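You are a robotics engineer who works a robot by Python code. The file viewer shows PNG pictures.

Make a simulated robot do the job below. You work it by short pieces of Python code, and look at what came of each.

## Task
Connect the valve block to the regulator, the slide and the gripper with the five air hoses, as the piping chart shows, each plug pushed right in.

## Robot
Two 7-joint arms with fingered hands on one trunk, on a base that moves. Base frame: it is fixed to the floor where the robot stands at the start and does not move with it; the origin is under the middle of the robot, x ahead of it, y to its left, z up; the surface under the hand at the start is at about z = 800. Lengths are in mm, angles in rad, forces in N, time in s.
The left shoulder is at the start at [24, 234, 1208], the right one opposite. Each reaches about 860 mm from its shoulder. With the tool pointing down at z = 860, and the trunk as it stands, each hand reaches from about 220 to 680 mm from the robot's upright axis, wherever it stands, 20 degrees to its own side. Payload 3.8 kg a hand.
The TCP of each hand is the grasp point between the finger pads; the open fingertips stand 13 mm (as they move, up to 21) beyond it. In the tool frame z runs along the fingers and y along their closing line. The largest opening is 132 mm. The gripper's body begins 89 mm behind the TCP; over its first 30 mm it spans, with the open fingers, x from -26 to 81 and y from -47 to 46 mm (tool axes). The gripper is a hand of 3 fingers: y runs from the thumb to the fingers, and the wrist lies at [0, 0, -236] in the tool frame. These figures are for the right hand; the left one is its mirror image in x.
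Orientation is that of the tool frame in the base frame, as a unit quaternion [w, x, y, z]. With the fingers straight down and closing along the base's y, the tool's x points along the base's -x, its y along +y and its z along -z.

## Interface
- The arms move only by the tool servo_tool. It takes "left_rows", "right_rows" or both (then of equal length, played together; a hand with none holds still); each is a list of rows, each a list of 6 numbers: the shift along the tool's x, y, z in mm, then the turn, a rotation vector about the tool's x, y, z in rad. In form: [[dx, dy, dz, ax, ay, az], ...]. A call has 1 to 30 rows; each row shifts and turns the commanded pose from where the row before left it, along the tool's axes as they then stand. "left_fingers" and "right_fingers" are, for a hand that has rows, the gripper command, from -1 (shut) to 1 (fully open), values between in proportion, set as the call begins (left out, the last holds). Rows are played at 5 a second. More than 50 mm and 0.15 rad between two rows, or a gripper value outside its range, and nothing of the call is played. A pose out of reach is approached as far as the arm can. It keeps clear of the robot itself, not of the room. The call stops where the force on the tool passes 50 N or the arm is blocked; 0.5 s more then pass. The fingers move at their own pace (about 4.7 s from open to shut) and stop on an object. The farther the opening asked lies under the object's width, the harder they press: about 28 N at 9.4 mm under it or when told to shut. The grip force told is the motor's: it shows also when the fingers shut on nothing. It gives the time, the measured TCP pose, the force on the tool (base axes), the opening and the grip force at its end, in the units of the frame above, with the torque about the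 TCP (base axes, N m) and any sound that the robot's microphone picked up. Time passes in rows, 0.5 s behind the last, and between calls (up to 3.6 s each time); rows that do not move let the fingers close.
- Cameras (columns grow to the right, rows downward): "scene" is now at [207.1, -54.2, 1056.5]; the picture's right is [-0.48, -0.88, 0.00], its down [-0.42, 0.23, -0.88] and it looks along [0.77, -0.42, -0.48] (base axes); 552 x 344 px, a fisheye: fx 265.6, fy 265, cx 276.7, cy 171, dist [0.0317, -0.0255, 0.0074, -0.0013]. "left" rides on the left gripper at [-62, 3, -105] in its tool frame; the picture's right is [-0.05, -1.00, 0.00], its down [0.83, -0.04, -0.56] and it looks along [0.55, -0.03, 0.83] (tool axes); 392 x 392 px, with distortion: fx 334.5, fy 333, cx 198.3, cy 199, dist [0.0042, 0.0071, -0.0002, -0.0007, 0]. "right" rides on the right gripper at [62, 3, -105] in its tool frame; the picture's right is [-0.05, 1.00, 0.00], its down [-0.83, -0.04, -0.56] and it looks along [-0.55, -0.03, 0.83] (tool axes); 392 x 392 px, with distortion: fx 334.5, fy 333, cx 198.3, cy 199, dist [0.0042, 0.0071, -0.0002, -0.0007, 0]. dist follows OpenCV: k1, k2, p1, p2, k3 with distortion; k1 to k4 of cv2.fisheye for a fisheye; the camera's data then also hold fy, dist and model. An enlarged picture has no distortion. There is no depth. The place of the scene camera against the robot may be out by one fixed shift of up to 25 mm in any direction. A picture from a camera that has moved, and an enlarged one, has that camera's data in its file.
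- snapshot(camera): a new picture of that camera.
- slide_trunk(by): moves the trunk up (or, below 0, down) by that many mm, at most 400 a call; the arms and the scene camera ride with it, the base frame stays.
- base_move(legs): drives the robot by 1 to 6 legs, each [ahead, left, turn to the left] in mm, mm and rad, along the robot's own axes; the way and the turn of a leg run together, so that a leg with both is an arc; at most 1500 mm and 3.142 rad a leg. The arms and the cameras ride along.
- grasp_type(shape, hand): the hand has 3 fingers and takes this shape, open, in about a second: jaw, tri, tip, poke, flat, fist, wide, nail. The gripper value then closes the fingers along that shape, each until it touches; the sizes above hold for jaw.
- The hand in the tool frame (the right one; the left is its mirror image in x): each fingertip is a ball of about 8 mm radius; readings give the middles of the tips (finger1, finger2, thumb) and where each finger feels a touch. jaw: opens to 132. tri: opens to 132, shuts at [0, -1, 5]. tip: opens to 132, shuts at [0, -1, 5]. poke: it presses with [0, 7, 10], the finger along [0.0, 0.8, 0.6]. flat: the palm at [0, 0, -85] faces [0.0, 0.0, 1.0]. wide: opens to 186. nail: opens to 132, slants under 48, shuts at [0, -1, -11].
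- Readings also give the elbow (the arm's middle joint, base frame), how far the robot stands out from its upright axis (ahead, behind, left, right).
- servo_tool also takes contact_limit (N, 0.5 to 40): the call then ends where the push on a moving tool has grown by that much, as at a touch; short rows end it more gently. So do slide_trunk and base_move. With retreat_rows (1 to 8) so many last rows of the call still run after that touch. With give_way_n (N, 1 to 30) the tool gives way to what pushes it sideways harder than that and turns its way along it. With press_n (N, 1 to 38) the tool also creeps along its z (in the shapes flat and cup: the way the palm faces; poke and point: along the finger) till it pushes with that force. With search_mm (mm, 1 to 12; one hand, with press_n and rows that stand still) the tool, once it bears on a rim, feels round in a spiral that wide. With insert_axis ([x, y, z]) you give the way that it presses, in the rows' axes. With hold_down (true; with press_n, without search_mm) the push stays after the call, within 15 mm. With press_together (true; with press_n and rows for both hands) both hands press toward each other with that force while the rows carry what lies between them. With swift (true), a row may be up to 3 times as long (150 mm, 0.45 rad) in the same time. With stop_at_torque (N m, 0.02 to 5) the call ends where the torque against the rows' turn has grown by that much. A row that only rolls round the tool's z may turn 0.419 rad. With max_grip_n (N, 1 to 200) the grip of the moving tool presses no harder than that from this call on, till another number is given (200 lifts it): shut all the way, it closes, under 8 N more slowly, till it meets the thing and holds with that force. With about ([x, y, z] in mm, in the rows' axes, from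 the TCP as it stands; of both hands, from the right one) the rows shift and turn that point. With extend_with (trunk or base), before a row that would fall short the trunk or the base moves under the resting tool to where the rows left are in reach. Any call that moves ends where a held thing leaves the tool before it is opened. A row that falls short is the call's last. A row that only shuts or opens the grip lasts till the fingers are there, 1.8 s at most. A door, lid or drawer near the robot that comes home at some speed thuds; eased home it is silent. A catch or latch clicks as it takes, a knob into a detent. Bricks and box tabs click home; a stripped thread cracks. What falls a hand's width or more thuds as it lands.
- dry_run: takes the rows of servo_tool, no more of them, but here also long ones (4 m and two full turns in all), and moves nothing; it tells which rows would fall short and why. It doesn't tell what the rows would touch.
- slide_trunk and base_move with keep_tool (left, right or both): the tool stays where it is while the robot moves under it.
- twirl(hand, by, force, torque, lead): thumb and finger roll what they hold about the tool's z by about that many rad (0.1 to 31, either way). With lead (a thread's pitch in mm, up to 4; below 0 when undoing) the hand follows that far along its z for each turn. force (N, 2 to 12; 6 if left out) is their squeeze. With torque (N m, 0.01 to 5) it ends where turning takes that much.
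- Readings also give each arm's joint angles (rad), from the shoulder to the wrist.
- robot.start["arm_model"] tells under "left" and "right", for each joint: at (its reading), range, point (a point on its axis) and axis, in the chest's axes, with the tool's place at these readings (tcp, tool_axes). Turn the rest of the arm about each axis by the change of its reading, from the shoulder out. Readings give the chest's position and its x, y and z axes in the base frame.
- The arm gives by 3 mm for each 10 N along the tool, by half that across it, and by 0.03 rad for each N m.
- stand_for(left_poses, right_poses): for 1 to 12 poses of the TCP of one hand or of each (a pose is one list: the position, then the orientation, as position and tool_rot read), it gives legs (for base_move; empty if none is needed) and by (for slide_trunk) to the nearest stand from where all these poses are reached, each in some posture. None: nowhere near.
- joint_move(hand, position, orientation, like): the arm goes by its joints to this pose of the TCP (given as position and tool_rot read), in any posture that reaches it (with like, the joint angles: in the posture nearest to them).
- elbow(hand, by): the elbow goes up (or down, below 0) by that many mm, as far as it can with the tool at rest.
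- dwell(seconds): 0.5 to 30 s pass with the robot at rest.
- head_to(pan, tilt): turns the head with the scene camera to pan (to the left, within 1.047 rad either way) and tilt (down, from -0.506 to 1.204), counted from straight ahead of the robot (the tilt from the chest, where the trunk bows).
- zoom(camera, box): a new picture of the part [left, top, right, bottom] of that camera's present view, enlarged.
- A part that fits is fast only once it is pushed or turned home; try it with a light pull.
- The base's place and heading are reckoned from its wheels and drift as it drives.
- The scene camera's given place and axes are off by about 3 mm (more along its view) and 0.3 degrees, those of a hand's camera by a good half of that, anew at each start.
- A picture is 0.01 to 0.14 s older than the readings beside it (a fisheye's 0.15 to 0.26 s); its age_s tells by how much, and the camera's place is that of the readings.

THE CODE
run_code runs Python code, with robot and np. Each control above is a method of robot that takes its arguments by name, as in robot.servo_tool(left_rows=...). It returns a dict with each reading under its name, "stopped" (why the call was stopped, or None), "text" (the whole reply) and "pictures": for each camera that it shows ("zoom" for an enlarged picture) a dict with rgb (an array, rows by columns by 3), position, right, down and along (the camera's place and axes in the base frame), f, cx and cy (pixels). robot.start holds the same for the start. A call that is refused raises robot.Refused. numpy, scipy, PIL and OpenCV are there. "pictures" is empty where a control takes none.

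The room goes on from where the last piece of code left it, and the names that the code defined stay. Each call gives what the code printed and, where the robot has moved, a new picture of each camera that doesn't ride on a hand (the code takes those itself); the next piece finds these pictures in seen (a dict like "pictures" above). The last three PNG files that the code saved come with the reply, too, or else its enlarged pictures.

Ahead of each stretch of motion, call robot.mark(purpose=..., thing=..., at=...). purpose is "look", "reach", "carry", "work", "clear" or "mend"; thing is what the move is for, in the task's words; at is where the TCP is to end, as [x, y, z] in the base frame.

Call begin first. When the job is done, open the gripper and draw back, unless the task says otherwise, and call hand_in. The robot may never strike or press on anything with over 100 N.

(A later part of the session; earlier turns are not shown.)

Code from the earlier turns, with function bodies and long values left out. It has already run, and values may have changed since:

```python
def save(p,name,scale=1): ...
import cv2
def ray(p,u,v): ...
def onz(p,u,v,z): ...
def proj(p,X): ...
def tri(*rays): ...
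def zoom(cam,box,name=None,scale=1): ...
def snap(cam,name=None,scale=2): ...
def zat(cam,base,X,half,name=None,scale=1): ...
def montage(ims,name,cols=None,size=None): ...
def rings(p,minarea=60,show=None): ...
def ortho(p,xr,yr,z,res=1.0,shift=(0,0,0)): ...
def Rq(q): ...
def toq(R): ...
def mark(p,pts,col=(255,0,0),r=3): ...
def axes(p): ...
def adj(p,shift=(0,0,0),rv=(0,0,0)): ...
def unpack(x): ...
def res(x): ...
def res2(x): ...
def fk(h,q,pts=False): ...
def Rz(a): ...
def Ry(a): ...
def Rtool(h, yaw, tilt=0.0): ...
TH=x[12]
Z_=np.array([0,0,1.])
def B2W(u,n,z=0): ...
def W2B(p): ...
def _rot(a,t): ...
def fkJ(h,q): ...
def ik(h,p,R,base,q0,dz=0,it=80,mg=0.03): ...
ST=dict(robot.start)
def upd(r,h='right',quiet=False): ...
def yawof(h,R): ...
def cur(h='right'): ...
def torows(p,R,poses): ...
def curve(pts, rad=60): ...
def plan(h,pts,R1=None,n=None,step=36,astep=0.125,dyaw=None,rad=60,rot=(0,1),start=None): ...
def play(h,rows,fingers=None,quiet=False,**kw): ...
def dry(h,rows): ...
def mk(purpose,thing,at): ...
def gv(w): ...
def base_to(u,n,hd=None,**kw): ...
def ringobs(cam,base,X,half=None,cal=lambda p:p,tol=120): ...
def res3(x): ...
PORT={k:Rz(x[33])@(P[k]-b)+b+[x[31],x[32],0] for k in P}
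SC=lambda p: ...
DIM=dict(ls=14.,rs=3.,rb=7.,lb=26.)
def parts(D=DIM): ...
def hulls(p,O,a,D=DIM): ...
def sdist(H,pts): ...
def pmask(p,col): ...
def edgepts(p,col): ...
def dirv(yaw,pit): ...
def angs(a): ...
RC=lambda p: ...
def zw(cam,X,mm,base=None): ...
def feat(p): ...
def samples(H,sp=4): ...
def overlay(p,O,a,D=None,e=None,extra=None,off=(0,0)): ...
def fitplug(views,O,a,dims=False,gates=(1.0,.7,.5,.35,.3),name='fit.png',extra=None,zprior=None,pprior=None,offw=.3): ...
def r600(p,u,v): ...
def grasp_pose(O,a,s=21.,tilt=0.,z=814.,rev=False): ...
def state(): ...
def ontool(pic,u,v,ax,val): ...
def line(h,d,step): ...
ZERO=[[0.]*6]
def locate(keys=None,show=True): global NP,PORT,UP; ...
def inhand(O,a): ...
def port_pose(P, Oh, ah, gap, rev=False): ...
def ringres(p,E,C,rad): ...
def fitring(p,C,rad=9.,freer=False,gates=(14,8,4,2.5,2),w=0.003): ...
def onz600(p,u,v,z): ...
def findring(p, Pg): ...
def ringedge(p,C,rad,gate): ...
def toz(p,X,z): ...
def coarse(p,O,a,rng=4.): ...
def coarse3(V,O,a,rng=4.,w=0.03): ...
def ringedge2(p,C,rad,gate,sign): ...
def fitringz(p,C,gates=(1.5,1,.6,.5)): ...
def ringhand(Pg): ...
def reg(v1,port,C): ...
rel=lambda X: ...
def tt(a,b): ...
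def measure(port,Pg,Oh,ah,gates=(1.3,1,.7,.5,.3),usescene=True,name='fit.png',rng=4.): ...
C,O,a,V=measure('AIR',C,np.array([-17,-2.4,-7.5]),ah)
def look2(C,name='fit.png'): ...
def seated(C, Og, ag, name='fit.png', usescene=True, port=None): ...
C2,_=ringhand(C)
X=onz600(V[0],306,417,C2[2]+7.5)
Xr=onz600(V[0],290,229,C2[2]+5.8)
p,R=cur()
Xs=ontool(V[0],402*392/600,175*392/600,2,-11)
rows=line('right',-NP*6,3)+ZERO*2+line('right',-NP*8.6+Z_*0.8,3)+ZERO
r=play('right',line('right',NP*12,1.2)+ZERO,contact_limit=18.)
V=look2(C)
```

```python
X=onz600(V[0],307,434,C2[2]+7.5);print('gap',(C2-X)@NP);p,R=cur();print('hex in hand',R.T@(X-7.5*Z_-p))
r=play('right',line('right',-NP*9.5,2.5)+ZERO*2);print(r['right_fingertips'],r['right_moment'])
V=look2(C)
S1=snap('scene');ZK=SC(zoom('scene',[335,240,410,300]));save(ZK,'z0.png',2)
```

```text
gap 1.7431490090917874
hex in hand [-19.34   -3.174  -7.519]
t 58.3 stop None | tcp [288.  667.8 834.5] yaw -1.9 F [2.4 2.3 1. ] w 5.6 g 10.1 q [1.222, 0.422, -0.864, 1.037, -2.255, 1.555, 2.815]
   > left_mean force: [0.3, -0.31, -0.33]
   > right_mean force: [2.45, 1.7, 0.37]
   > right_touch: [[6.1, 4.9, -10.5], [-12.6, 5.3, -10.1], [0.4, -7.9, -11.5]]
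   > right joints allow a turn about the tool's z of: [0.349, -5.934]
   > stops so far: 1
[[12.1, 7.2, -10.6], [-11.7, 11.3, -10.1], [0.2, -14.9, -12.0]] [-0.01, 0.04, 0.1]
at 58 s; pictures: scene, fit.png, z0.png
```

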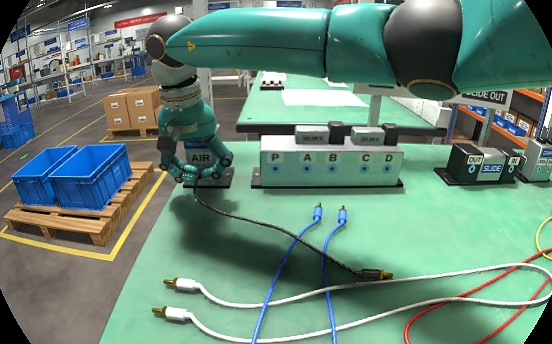

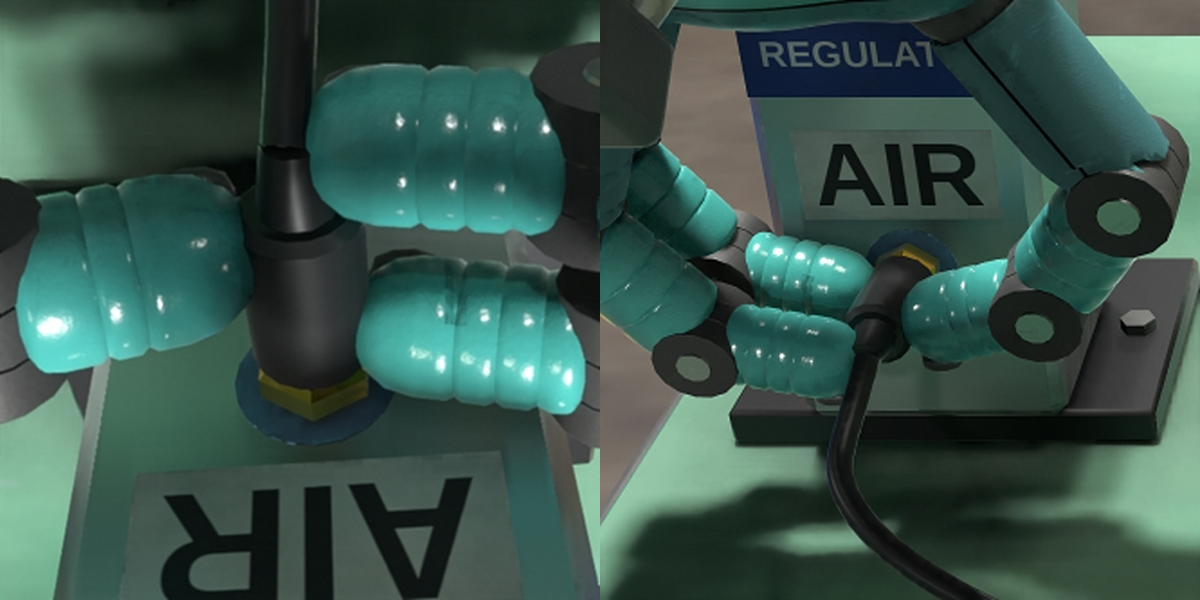

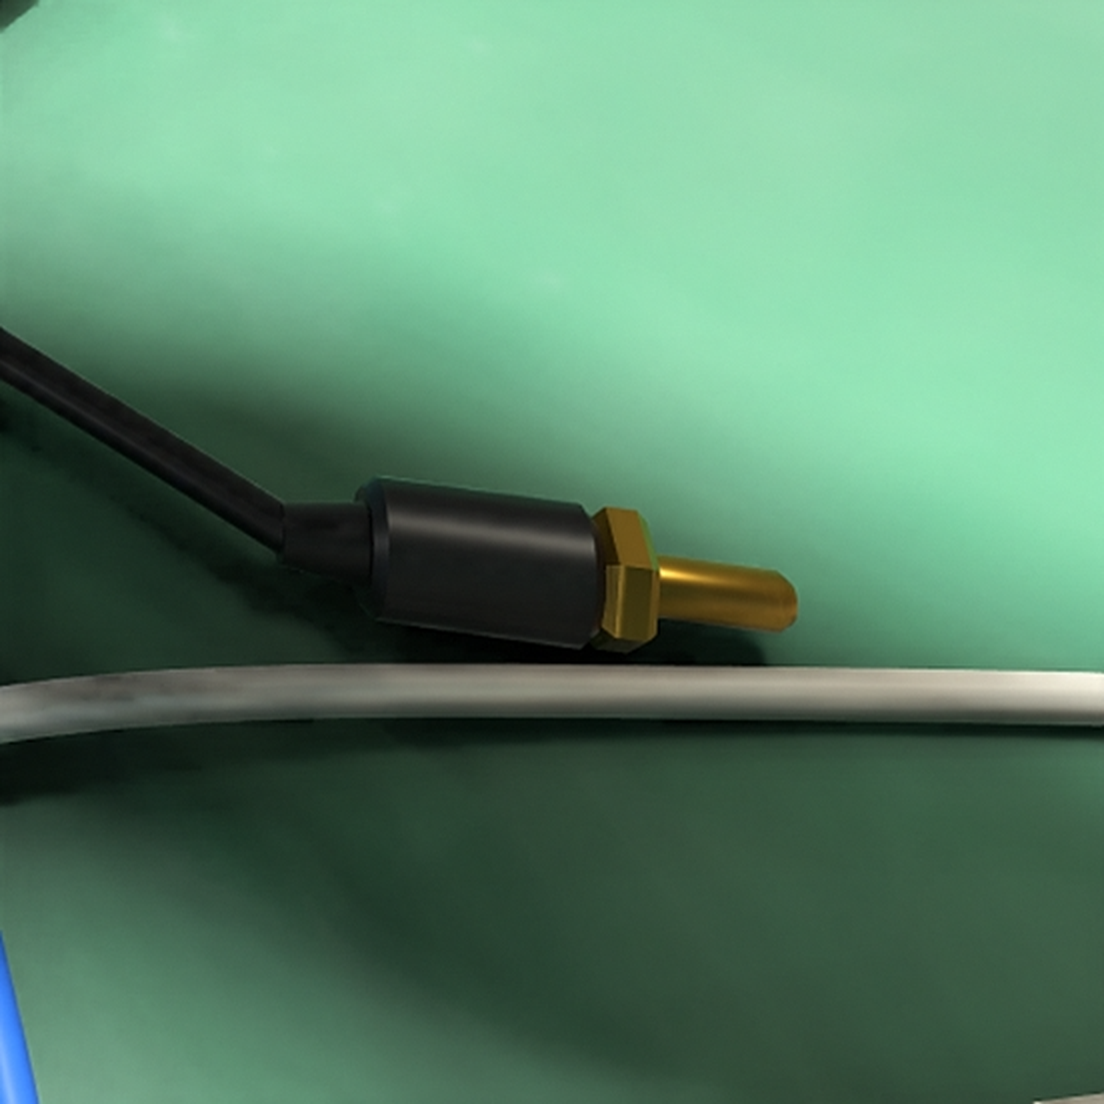

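```python
T=onz(ZK,792/2,602/2,804);E=onz(ZK,283/2,535/2,809);a=(T-E)/np.linalg.norm(T-E);O=T-16*a;print(np.linalg.norm(T-E))
O,a=fitplug([ZK],O,a,zprior=805.6,dims=True,name='fit0.png')
OK2,aK2=O,a
r=play('right',line('right',-NP*2.5,2.5)+ZERO*2)
F=np.array(r['right_mean force'])
if F@NP>3:
    p,R=cur();mk('clear','black hose',p-NP*15+Z_*40)
    r=play('right',line('right',NP*3,3)+ZERO*2,fingers=gv(24),max_grip_n=20.)
    pg=O-21*a;pg[2]=838;Rg=Rtool('right',angs(a)[0]+np.pi)
    mk('reach','black hose',pg-Z_*40)
    p,R=cur()
    if r['right_gripper_width']>17:
        r=play('right',plan('right',[p-NP*20+Z_*50,pg+Z_*35,pg],Rg,rot=(0.22,0.95))+ZERO)
        V=[zw('right',O-10*a,45),zw('scene',O-10*a,45)]
        O,a=fitplug(V,coarse3(V,O,a),a,gates=(2,1.5,1,.7,.5,.3));print(inhand(O,a))
```

```text
51.05621407544053
plug [ 24.74 478.4  805.6 ] yaw -101.6 pitch 2.7 med res 0.048 [222] [14.21   2.795  6.784 25.815] off []
t 59.2 stop None | tcp [287.5 667.4 834.7] yaw -2.0 F [ 2.1  6.4 -0.6] w 5.0 g 10.0 q [1.22, 0.424, -0.864, 1.045, -2.255, 1.559, 2.819]
   > left_mean force: [0.0, -0.01, 0.24]
   > right_mean force: [6.39, 0.64, -0.08]
   > right_touch: [[4.8, 5.1, -10.3], [-11.2, 6.6, -10.1], [0.3, -8.2, -12.0]]
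   > right joints allow a turn about the tool's z of: [0.349, -5.934]
   > stops so far: 1
t 60.2 stop None | tcp [287.4 667.4 834.8] yaw -2.2 F [ 0.7  0.3 -0.3] w 23.4 g 0.0 q [1.222, 0.422, -0.864, 1.038, -2.253, 1.557, 2.817]
   > left_mean force: [0.04, -0.17, -0.09]
   > right_mean force: [0.15, -0.21, 0.03]
   > right joints allow a turn about the tool's z of: [0.349, -5.934]
   > stops so far: 1
t 64.2 stop None | tcp [ 45.7 482.9 837.1] yaw 78.5 F [-0.8 -1.  -0.5] w 23.6 g 0.0 q [0.712, 1.168, -0.817, 2.248, -1.951, 1.583, 1.822]
   > right joints allow a turn about the tool's z of: [1.396, -4.887]
   > stops so far: 1
plug [ 25.96 480.59 801.16] yaw -99.4 pitch -2.5 med res 0.070 [210, 98]  off [-1.364  0.695]
(array([19.759, -1.543, 35.981]), array([ 0.998, -0.035,  0.045]))
at 64 s; pictures: scene, fit0.png, fit.png
```

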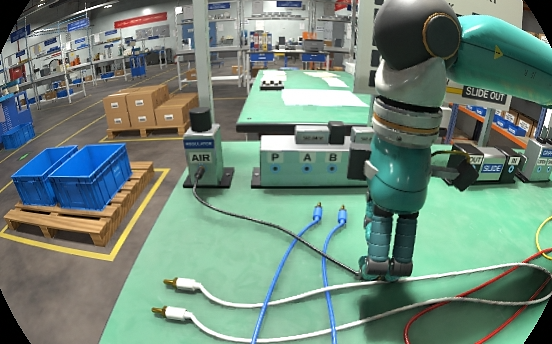

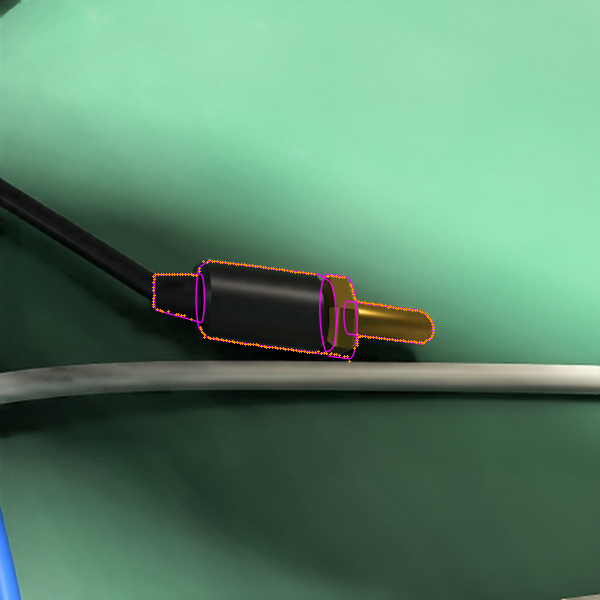

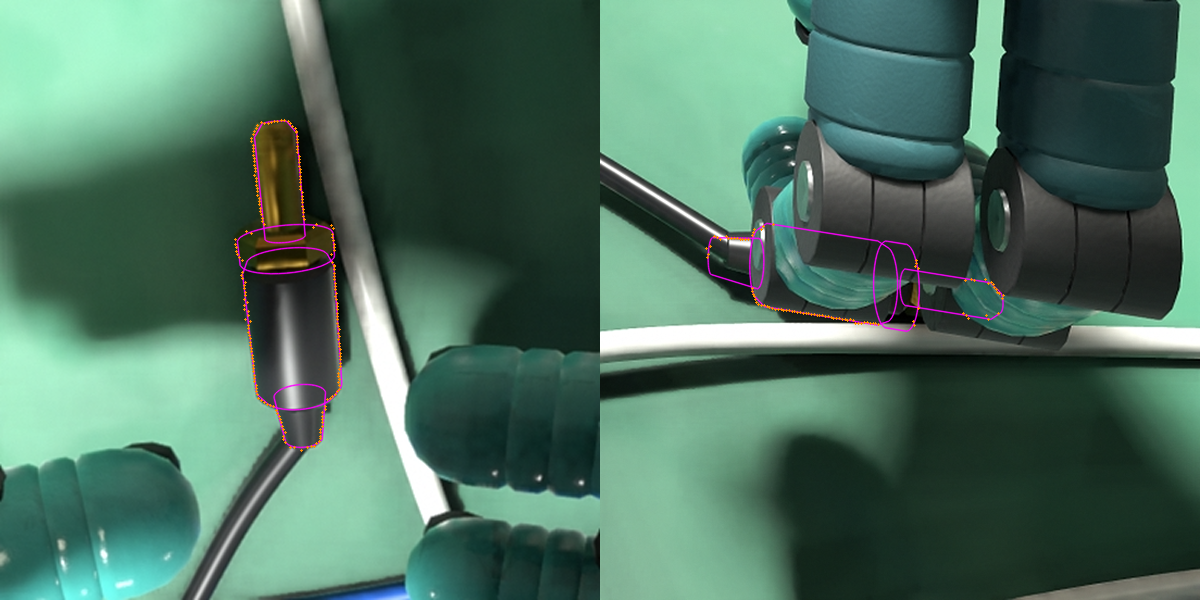

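```python
O,a=fitplug([V[0],ZK],OK2+NP*2,a,dims=True,gates=(2,1.5,1,.7,.5,.3),offw=1.,name='fit0.png');print(inhand(O,a))
p,R=cur()
for u,v in [(295,10),(345,240),(385,350),(430,500)]: print('white',(R.T@(onz600(V[0],u,v,802)-p)).round(1),W2B(onz600(V[0],u,v,802)).round(1))
for u,v in [(0,712),(300,690),(600,690),(1000,695)]: print('white s',W2B(onz(ZK,u/2,v/2,802)).round(1))
print('blue',(R.T@(onz600(V[0],380,585,802)-p)).round(1))
R1=snap('right','r1.png')
za=zw('right',PORT['AIR']-NP*15,30);zb=zw('scene',PORT['AIR']-NP*15,30);montage([za,zb],'fit.png',size=600)
```

```text
plug [ 24.27 480.22 803.72] yaw -99.4 pitch -0.2 med res 0.061 [216, 225] [14.9    2.955  6.838 26.344] off [0.135 0.279]
(array([21.487, -1.531, 33.424]), array([ 0.999, -0.036,  0.005]))
white [49.6  1.6 35.2] [ -2.7 471.6 802. ]
white [19.1  7.4 35.1] [ 28.4 471.9 802. ]
white [ 1.3 13.3 35.1] [ 47.  469.7 802. ]
white [-27.3  21.2  35. ] [ 76.6 467.7 802. ]
white s [ 90.7 467.  802. ]
white s [ 60.8 469.2 802. ]
white s [ 31.4 469.1 802. ]
white s [ -7.6 468.4 802. ]
blue [-45.6  12.3  35. ]
at 64 s; pictures: fit0.png, r1.png, fit.png
```

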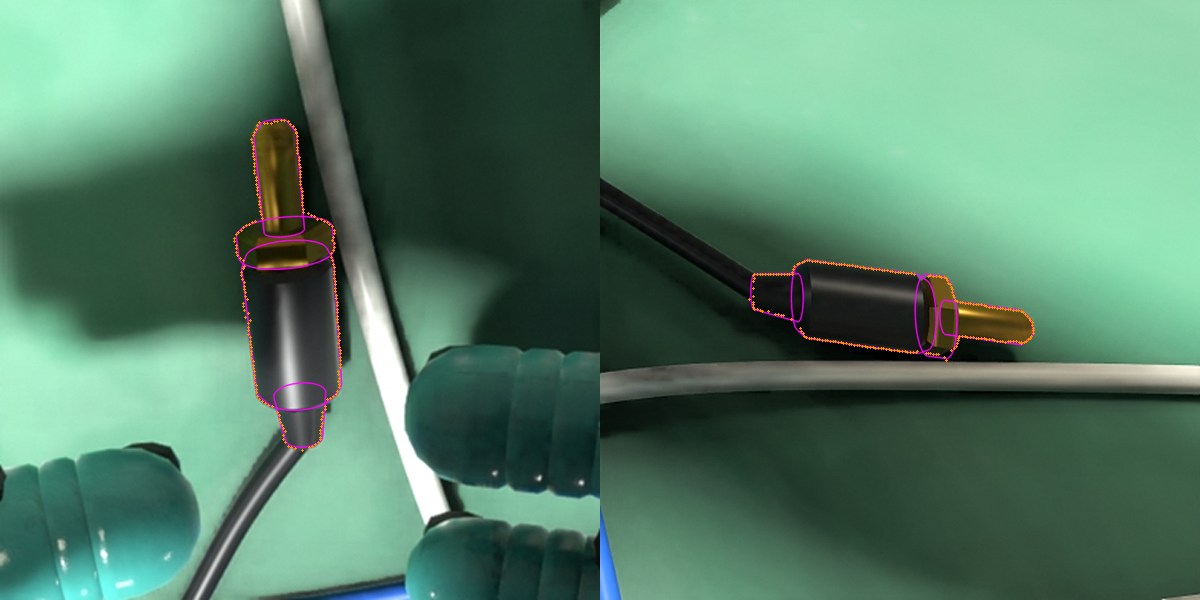

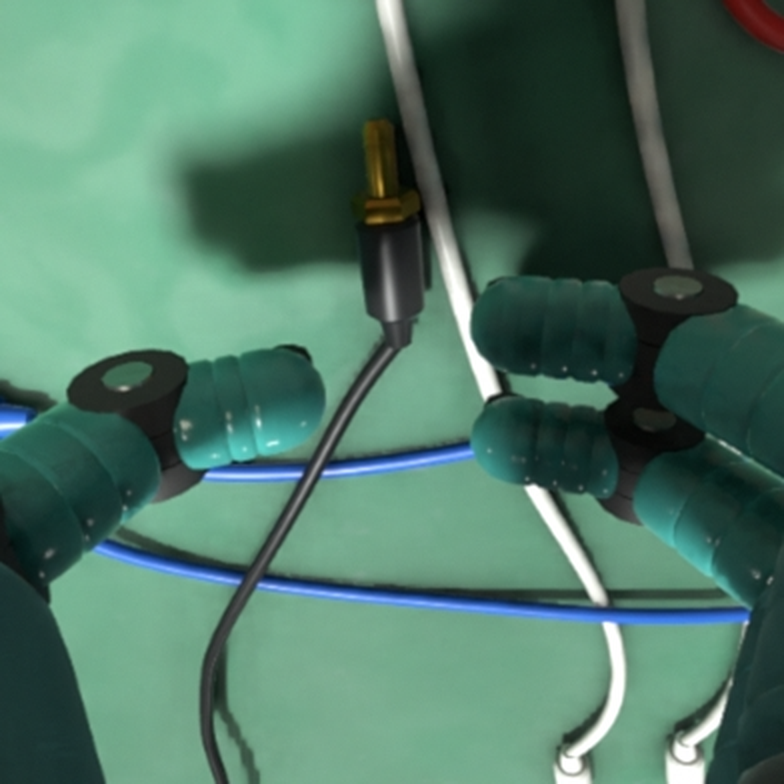

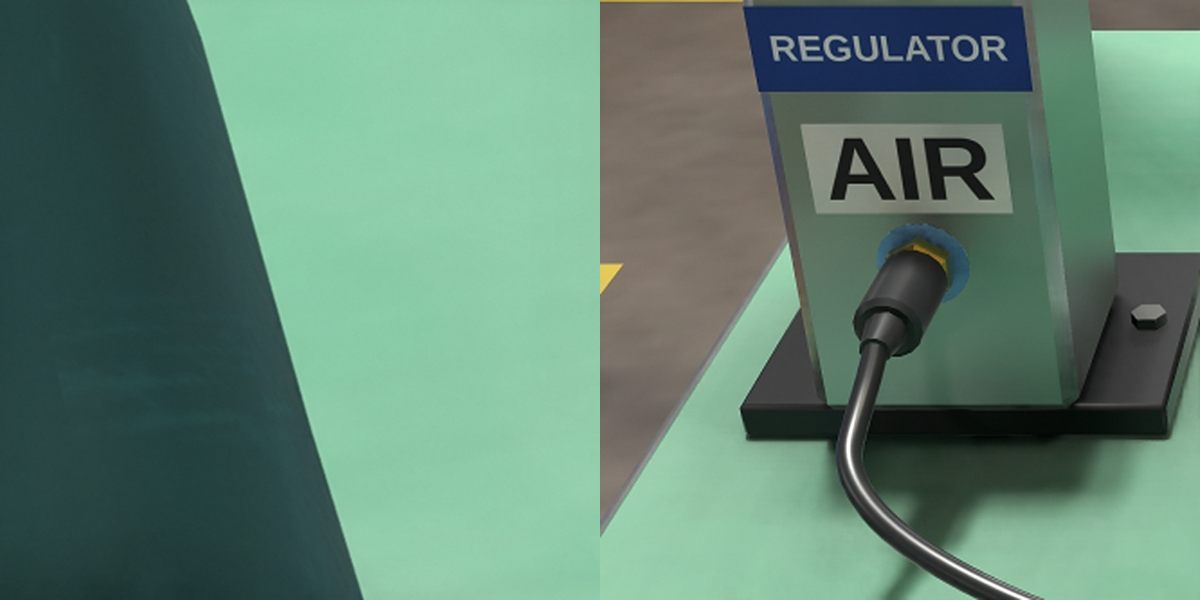

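```python
DIM.update(ls=15.,rs=2.93,rb=6.87,lb=26.2)
p,R=cur();Rg=Rtool('right',angs(a)[0]+np.pi,-0.04)
p1=O-19.5*a+R[:,1]*(-1);p1[2]=805.5
p2=p1-R[:,1]*14;p3=p1-R[:,1]*21;p3[2]=800.5
mk('reach','black hose',p3)
rows=plan('right',[p1,p2,p3],Rg,step=7,rad=5,rot=(0,.4))+ZERO
r=play('right',rows,contact_limit=6.);print(r['right_fingertips'])
def lookplug(O,a,z=803.8,rng=7,name='fit.png',dy=(0,),mm=38):
    v=zw('right',O-9*a,mm);best=None
    O=coarse3([v],O,a,rng);O=toz(v,O,z)
    O,a=fitplug([v],O,a,gates=(3,2.5,2,1.5,1,.7,.5,.3),zprior=z,pprior=angs(a)[1],name=name);print('inhand',inhand(O,a));return O,a,v
O,a,v=lookplug(O-R[:,1]*15,a)
```

```text
t 67.0 stop None | tcp [ 38.8 503.4 801.1] yaw 80.4 F [ 0.  -0.8  0.6] w 23.7 g 0.0 q [0.698, 1.129, -0.869, 2.114, -2.004, 1.541, 1.698]
   > right joints allow a turn about the tool's z of: [1.571, -4.887]
   > stops so far: 1
[[12.0, 20.4, -11.1], [-11.9, 19.7, -10.8], [-0.9, -20.9, -12.1]]
plug [ 23.49 495.17 803.82] yaw -94.0 pitch -0.9 med res 0.056 [194]  off []
inhand (array([16.562,  5.577, -2.146]), array([ 0.994, -0.096,  0.051]))
at 67 s; pictures: scene, fit.png
```

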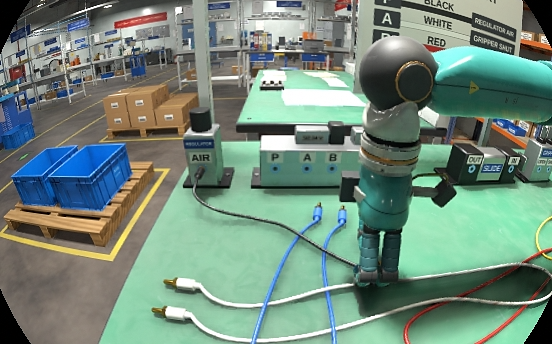

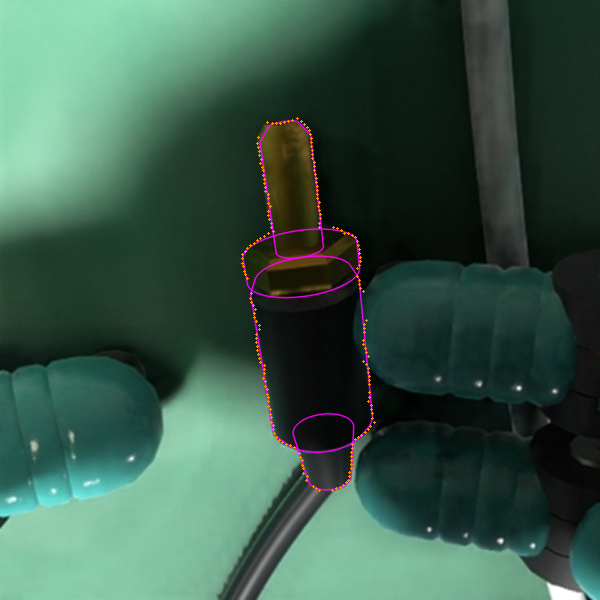

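```python
p,R=cur();Rg=Rtool('right',angs(a)[0]+np.pi,-0.04)
pg=O-21.3*a-Rg[:,1]*6.5;pg[2]=798.5
r=play('right',plan('right',[pg],Rg,step=3))
r=play('right',[[0,1.,0,0,0,0]]*4+ZERO*3,fingers=-1,max_grip_n=6.,press_n=3.);print(r['right_fingertips'])
p,R=cur();O=p+R@[21,-1,0];O[2]=804
O,a,v=lookplug(O,dirv(yawof('right',R)+np.pi,0),z=804.)
```

```text
t 68.0 stop None | tcp [ 44.6 504.3 798.6] yaw 86.0 F [ 0.4 -0.6  0.1] w 23.7 g 0.0 q [0.721, 1.112, -0.892, 2.1, -2.011, 1.55, 1.616]
   > right joints allow a turn about the tool's z of: [1.571, -4.712]
   > stops so far: 1
t 69.8 stop None | tcp [ 44.9 500.4 797.9] yaw 86.0 F [-0.2  0.1  2.8] w 6.1 g 5.7 q [0.716, 1.11, -0.894, 2.112, -2.016, 1.55, 1.628]
   > left_mean force: [-0.12, 0.15, 0.43]
   > right_mean force: [-0.61, 0.61, 3.12]
   > right_touch: [[12.6, 6.4, -10.0], -, [-1.2, -8.5, -10.9]]
   > right joints allow a turn about the tool's z of: [1.571, -4.712]
   > stops so far: 1
[[12.3, 12.5, -11.1], [-12.2, 4.2, -11.5], [0.3, -14.2, -12.1]]
plug [ 23.38 499.54 804.01] yaw -97.5 pitch -0.8 med res 0.074 [176]  off []
inhand (array([21.822, -0.686, -5.156]), array([0.996, 0.061, 0.058]))
at 70 s; pictures: scene, fit.png
```

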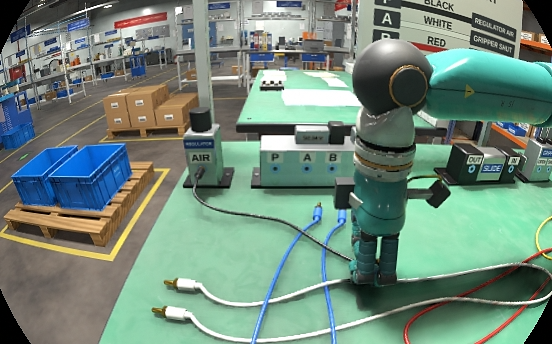

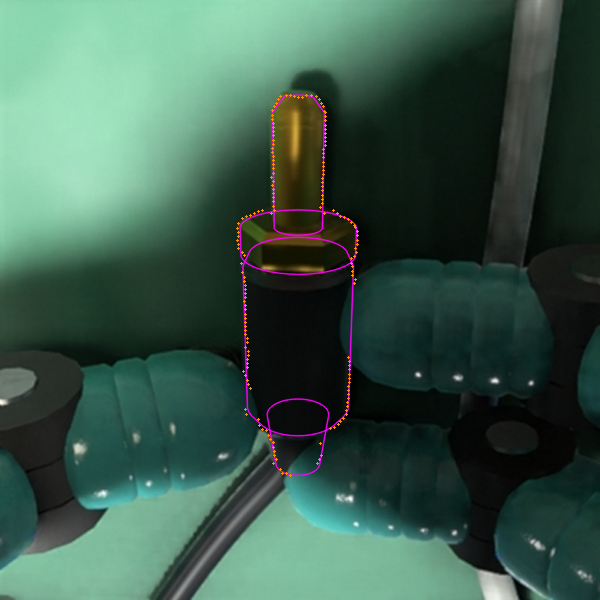

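```python
v=zw('right',O-9*a+Z_*3,28)
for pit in (0,.15,.3):
    O2,a2=fitplug([v],toz(v,O,807),dirv(angs(a)[0],pit),gates=(1.5,1,.7,.5,.3,.3),name='fit%d.png'%(pit*20));print(inhand(O2,a2))
vs=zw('scene',O-9*a+Z_*3,40);montage([overlay(v,O2,a2),overlay(vs,O2,a2)],'fit.png')
```

```text
plug [ 22.28 499.72 806.56] yaw -97.3 pitch -2.2 med res 0.032 [156]  off []
(array([23.015, -0.941, -7.657]), array([0.995, 0.056, 0.082]))
plug [ 22.23 499.72 806.86] yaw -97.2 pitch 0.1 med res 0.037 [155]  off []
(array([23.074, -0.944, -7.958]), array([0.998, 0.056, 0.042]))
plug [ 22.64 499.96 804.28] yaw -98.5 pitch 13.3 med res 0.032 [106]  off []
(array([22.54 , -1.159, -5.397]), array([ 0.979,  0.075, -0.188]))
at 71 s; pictures: fit3.png, fit6.png, fit.png
```

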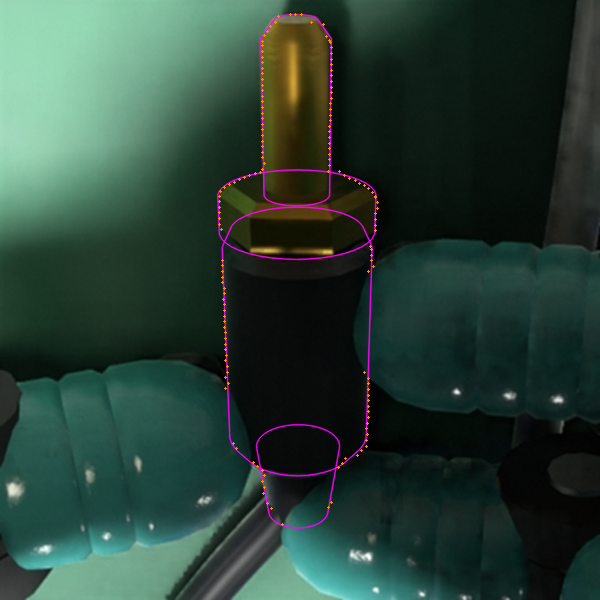

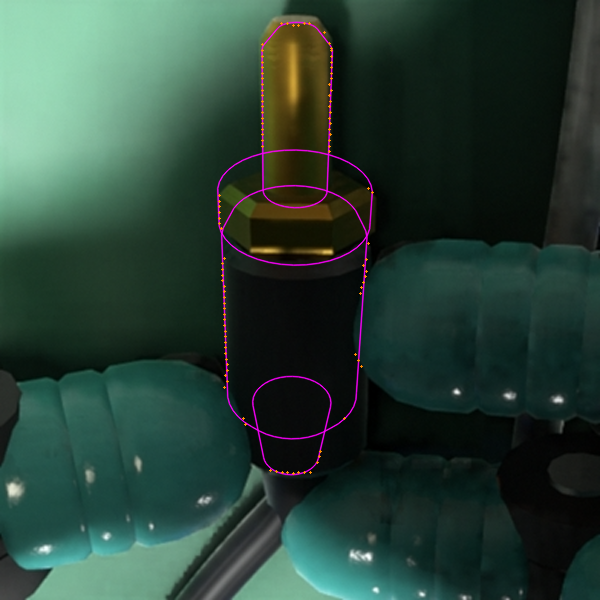

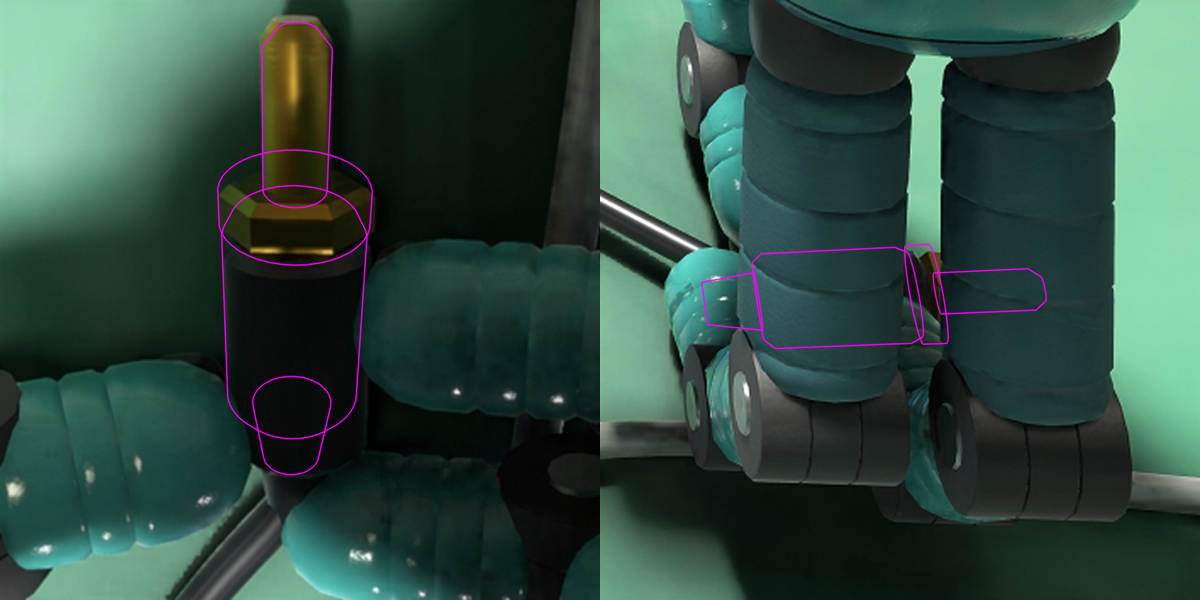

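```python
Oh=np.array([23,-0.95,-7.8]);ah=np.array([.996,.056,.06]);ah/=np.linalg.norm(ah)
DH=B2W(-1.,2.6,-0.5)   # port as the hand camera sees it, less the scene camera's
pp,Rp=port_pose(PORT['P']+DH,Oh,ah,12,rev=True);print(W2B(pp))
p,R=cur();mk('carry','black hose',pp)
rows=plan('right',[p+[0,0,55],B2W(80,595,855),pp-NP*12,pp],Rp,rot=(0.15,0.85),step=22,rad=40)+ZERO
d=dry('right',rows)
if 'every row' in d['text']:
    r=play('right',rows);print(r['right_fingertips'])
    p,R=cur();O=p+R@Oh;a=R@ah
    v=zw('right',O-3*a,34);vs=zw('scene',O,36)
    O,a=fitplug([v],coarse3([v],O,a),a,gates=(1.5,1,.7,.5,.3,.3),name=None);print(inhand(O,a))
    vs=reg(vs,'P',PORT['P']+DH)
    montage([overlay(v,O,a),overlay(vs,O,a,extra=PORT['P']+DH)],'fit.png')
```

```text
[154.861 638.007 835.386]
23 rows: every row is in reach
right fingertips at the last pose, as now bent (base frame): [[660.0, -84.0, 846.0], [640.0, -70.0, 845.0], [656.0, -55.0, 847.0]]
t 75.5 stop None | tcp [155.6 638.1 834.1] yaw 183.2 F [-0.2 -0.3 -0.7] w 6.1 g 6.1 q [1.122, 0.89, -1.042, 1.536, -1.904, 1.484, -0.302]
   > right_touch: [[11.9, 5.9, -10.4], -, [-0.9, -7.8, -10.1]]
   > right joints allow a turn about the tool's z of: [3.665, -2.618]
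   > stops so far: 1
[[12.3, 12.5, -11.1], [-12.1, 6.2, -9.3], [0.3, -14.2, -12.1]]
plug [154.44 660.   842.34] yaw -1.3 pitch -2.1 med res 0.044 [158]  off []
(array([22.275,  2.374, -6.877]), array([0.992, 0.078, 0.098]))
ring scene [158.   684.58 845.05] [  9.47 114.     4.39 120.     0.04]
at 76 s; pictures: scene, fit.png
```

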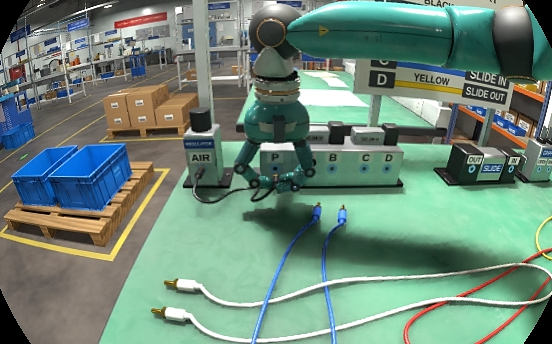

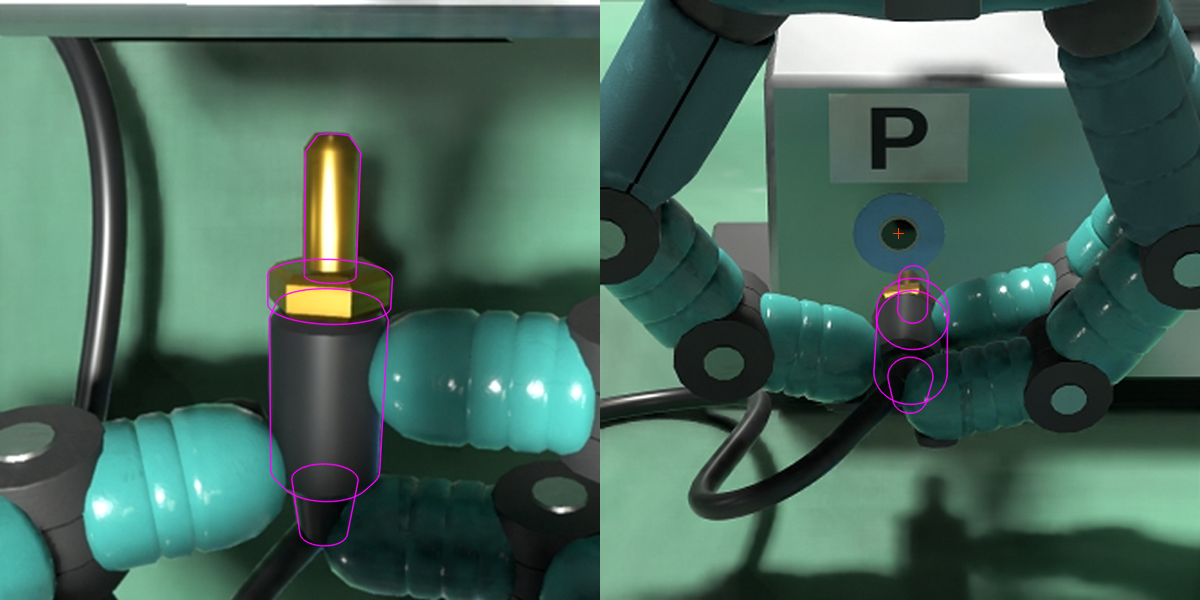

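```python
p,R=cur();print('cam in tool',R.T@(v['position']-p),R.T@v['along'],R.T@v['right'],W2B(v['position']))
vs0=zw('scene',O,30);Cs=fitringz(vs0,PORT['P'])[0]
o,d=r600(vs,900,86);C=PORT['P']+DH;top=(o+d*((C-o)@NP)/(d@NP))[2];print('top of face',top-C[2])
edge=onz600(v,330,38,top);print('edge n',W2B(edge),W2B(onz600(v,30,36,top)),W2B(onz600(v,580,39,top)));gap=(edge-O)@NP-15;print('gap',gap)
Os=Cs-NP*(gap+15)-Z_*2-UP*0.5
Os=coarse3([vs0],Os,a);Os,as_=fitplug([vs0],Os,a,gates=(1,.7,.5,.3),name='fit0.png',pprior=angs(a)[1])
dd=Os-vs0['position'];Os=vs0['position']+dd*((Cs-vs0['position'])@NP-gap-15)/(dd@NP)
T=Os+15*a-Cs;print('tip rel',T@UP,T@NP,T[2])
u_,v_=proj(vs0,Cs)[0].astype(int)
montage([vs0['rgb'][v_-50:v_+190,u_-120:u_+120]],'fit.png',size=960)
```

```text
cam in tool [  61.298    4.515 -105.705] [-0.555 -0.028  0.832] [-0.052  0.999 -0.002] [153.823 692.882 943.4  ]
top of face 33.55434649872245
edge n [154.227 687.395 878.109] [173.594 687.446 878.109] [138.103 687.391 878.109]
gap 12.39768477946
plug [157.11 663.21 835.7 ] yaw -2.6 pitch -2.0 med res 0.054 [54]  off []
tip rel -1.3523323908375968 -12.41153821862985 -6.2953302770430355
at 79 s; pictures: fit0.png, fit.png
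```

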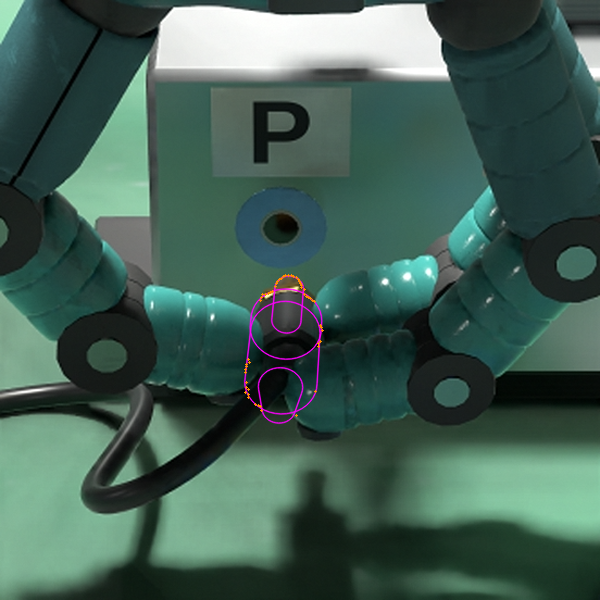

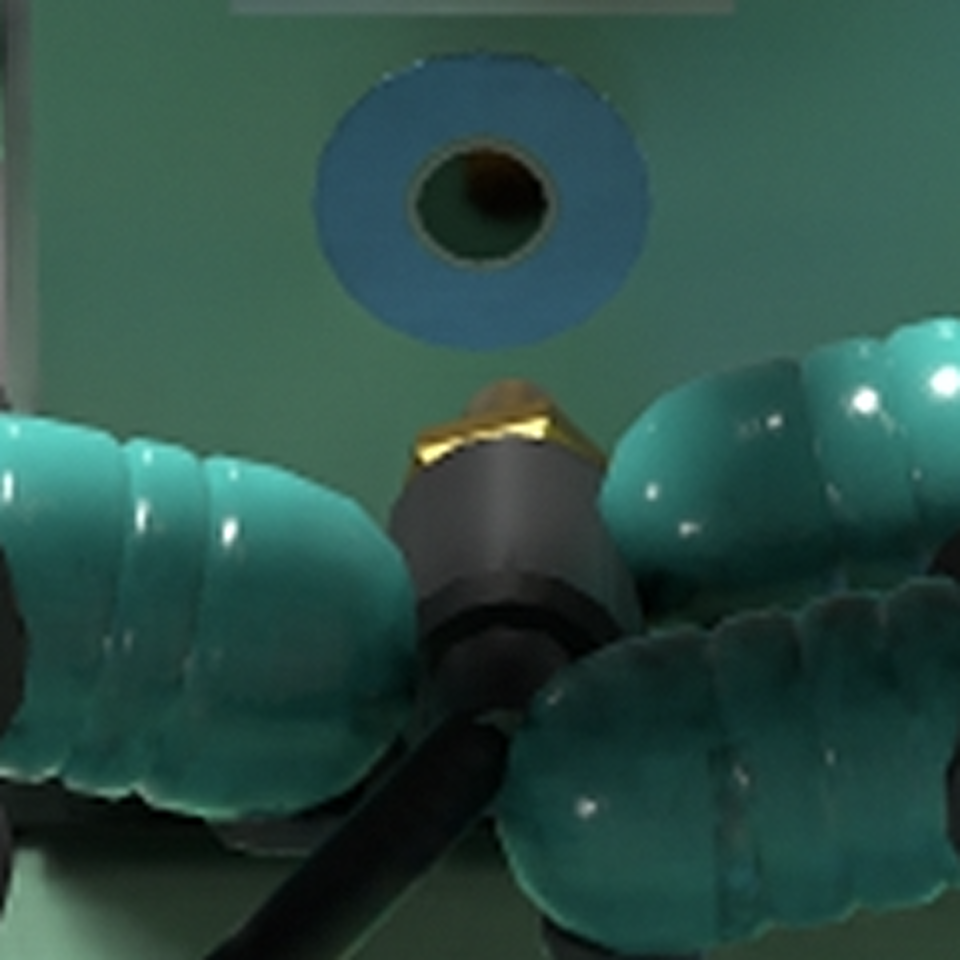

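```python
def revmeasure(O,a,name='fit.png'):
    v=zw('right',O-3*a,34);vs0=zw('scene',O,30);Cs=fitringz(vs0,PORT['P'])[0]
    O,a1=fitplug([v],coarse3([v],O,a),a,gates=(1.5,1,.7,.5,.3,.3),name=None);print(inhand(O,a1))
    gap=(edge-O)@NP-15
    Os=coarse3([vs0],O-DH+UP*1.5,a,5);Os,as_=fitplug([vs0],Os,a,gates=(1.3,1,.7,.5,.3),name=None)
    montage([overlay(v,O,a1),cv2.resize(overlay(vs0,Os,as_)[150:450,150:450],(600,600))],name)
    dd=Os-vs0['position'];Os=vs0['position']+dd*((Cs-vs0['position'])@NP-gap-15)/(dd@NP)
    a2=dirv(angs(a1)[0],angs(as_)[1]);T=Os+15*a2-Cs;print('tip rel',np.round([T@UP,T@NP,T[2]],2))
    return O,a2,T
for pit in (-.16,-.24):
    O2,a2,T=revmeasure(O,dirv(angs(a)[0],pit),'fit%d.png'%(-pit*100))
```

```text
plug [154.29 659.05 838.78] yaw -0.7 pitch -11.3 med res 0.036 [165]  off []
(array([21.103,  2.482, -3.386]), array([0.964, 0.066, 0.256]))
plug [157.06 634.07 854.57] yaw -1.4 pitch -11.5 med res 0.041 [34]  off []
tip rel [ -1.37 -13.65  -6.64]
plug [154.35 658.85 837.6 ] yaw -0.7 pitch -17.8 med res 0.053 [170]  off []
(array([20.837,  2.413, -2.22 ]), array([0.929, 0.066, 0.364]))
plug [156.12 632.07 853.21] yaw -3.1 pitch -18.2 med res 0.047 [59]  off []
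tip rel [ -2.39 -14.29 -10.93]
at 79 s; pictures: fit16.png, fit24.png
```

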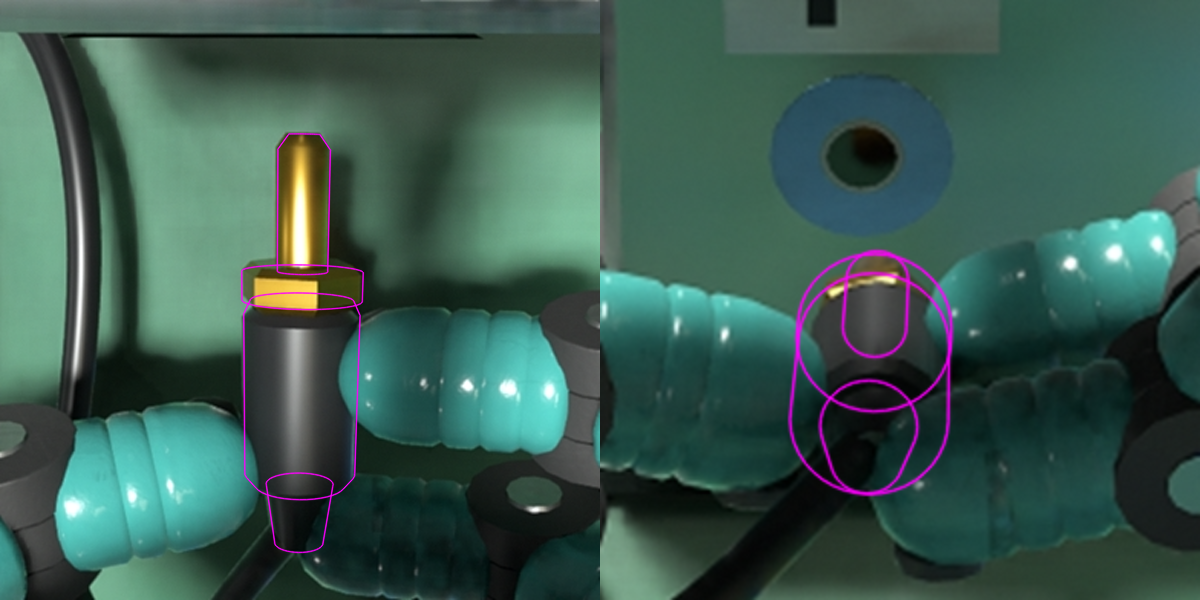

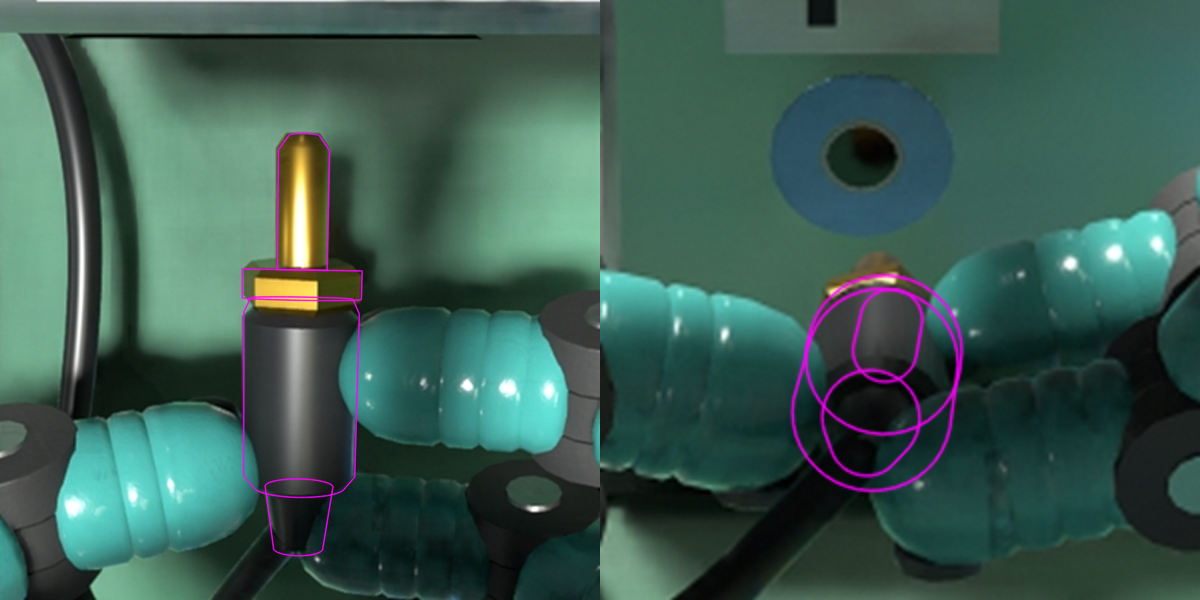

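```python
def onn(p,u,v,n):
    o,d=ray(p,u,v);return o+d*(n-o@NP)/(d@NP)
crop=lambda u,v:((u+.5)/4-.5+u_-120,(v+.5)/4-.5+v_-50)
pit=-0.13
for it in range(3):
    zs=[]
    for (u,vv),s,rr in (((511,379),13.4,2.93),((509,438),-5,6.87),((497,572),-24.7,6.87)):
        n=Cs@NP-27.7+s*np.cos(pit)-rr*np.sin(pit);X=onn(vs0,*crop(u,vv),n);zs.append(X[2]-rr*np.cos(pit)-Cs[2])
    pit=np.arcsin(np.polyfit([13.4,-5,-24.7],zs,1)[0]);print(zs,np.degrees(pit))
print('tips from scene',[(onn(vs0,*crop(u,vv),Cs@NP-dn)-Cs)[2] for u,vv,dn in ((265,645,49),(750,495,38),(660,795,61))])
p,R=cur();print([(p+R@t)[2] for t in np.array(ST['right_fingertips'])])
```

```text
[np.float64(-6.258517049607235), np.float64(-3.604295039562203), np.float64(-0.034958124251602385)] -9.413459151135562
[np.float64(-6.26206089568052), np.float64(-3.719588853729988), np.float64(-0.21557191412057364)] -9.144554954737318
[np.float64(-6.262319884382919), np.float64(-3.704125566725452), np.float64(-0.19034912529366466)] -9.1832522096531
tips from scene [np.float64(1.0914057723956603), np.float64(3.3953360243322095), np.float64(-0.281609604027949)]
[np.float64(845.9069059767493), np.float64(842.611087100066), np.float64(846.2368301418653)]
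at 79 s; pictures: none, as the robot has not moved
```

```python
a=dirv(TH+np.radians(-0.8),np.radians(-9.5));O=B2W(154.3,659.5,840.2);Oh,ah=inhand(O,a)
Ch=O+15*a+UP*1.4+Z_*6.5;Ch+=NP*((edge-Ch)@NP);print(W2B(Ch))
pp,Rp=port_pose(Ch+Z_*.3,Oh,ah,4,rev=True)
mk('work','black hose',pp+NP*19)
r=play('right',plan('right',[pp],Rp,step=4,astep=.04)+ZERO*2);print(r['right_fingertips'])
def tiprev():
    p,R=cur();O=p+R@Oh;a=R@ah
    v=zw('right',O-3*a,34);vs0=zw('scene',O,30);Cs=fitringz(vs0,PORT['P'])[0]
    O,a1=fitplug([v],coarse3([v],O,a),a,gates=(1.5,1,.7,.5,.3,.3),name=None);print(inhand(O,a1))
    gap=(edge-O)@NP-15
    im=cv2.resize(np.asarray(vs0['rgb']).astype(np.float32),None,fx=4,fy=4,interpolation=cv2.INTER_CUBIC);u,w=((proj(vs0,Cs)[0]+.5)*4).astype(int)
    c=im[w-150:w+450,u-300:u+300];m=((c[...,0]>c[...,1])&(c[...,2]<.85*c[...,0])&(c[...,0]>65)).astype(np.uint8);m=cv2.morphologyEx(m,cv2.MORPH_OPEN,np.ones((5,5),np.uint8))
    ys,xs=np.nonzero(m);y0=ys.min();sel=(ys>y0+8)&(ys<y0+35);x0=xs[sel].mean()
    X=onn(vs0,(x0+u-300+.5)/4-.5,(y0-2+w-150+.5)/4-.5,Cs@NP-gap-1.6)-Z_*2.93-Cs
    c=np.clip(c,0,255).astype(np.uint8).copy();cv2.drawMarker(c,(int(x0),int(y0)),(255,0,255));montage([overlay(v,O,a1),c],'fit.png')
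    T=np.array([X@UP,-gap,X[2]]);print('tip rel',T);return T
T=tiprev()
```

```text
[155.5   687.394 844.224]
t 80.8 stop None | tcp [155.6 648.9 836. ] yaw 184.3 F [ 0.2 -0.3 -0.1] w 5.6 g 5.9 q [1.11, 0.918, -1.075, 1.644, -2.066, 1.438, -0.211]
   > left_mean force: [-0.09, 0.35, 0.13]
   > right_mean force: [-0.24, -0.04, -0.08]
   > right_touch: [[11.8, 6.1, -10.0], [-3.7, 5.4, -8.7], [-1.7, -7.6, -11.1]]
   > right joints allow a turn about the tool's z of: [3.665, -2.967]
   > stops so far: 1
[[12.3, 11.8, -11.4], [-12.1, 6.2, -9.3], [0.3, -14.2, -12.1]]
plug [156.1  670.28 842.33] yaw 0.9 pitch -7.7 med res 0.039 [169]  off []
(array([22.185,  1.061, -1.505]), array([0.936, 0.056, 0.347]))
tip rel [-0.364 -2.114 -1.235]
at 81 s; pictures: scene, fit.png
```

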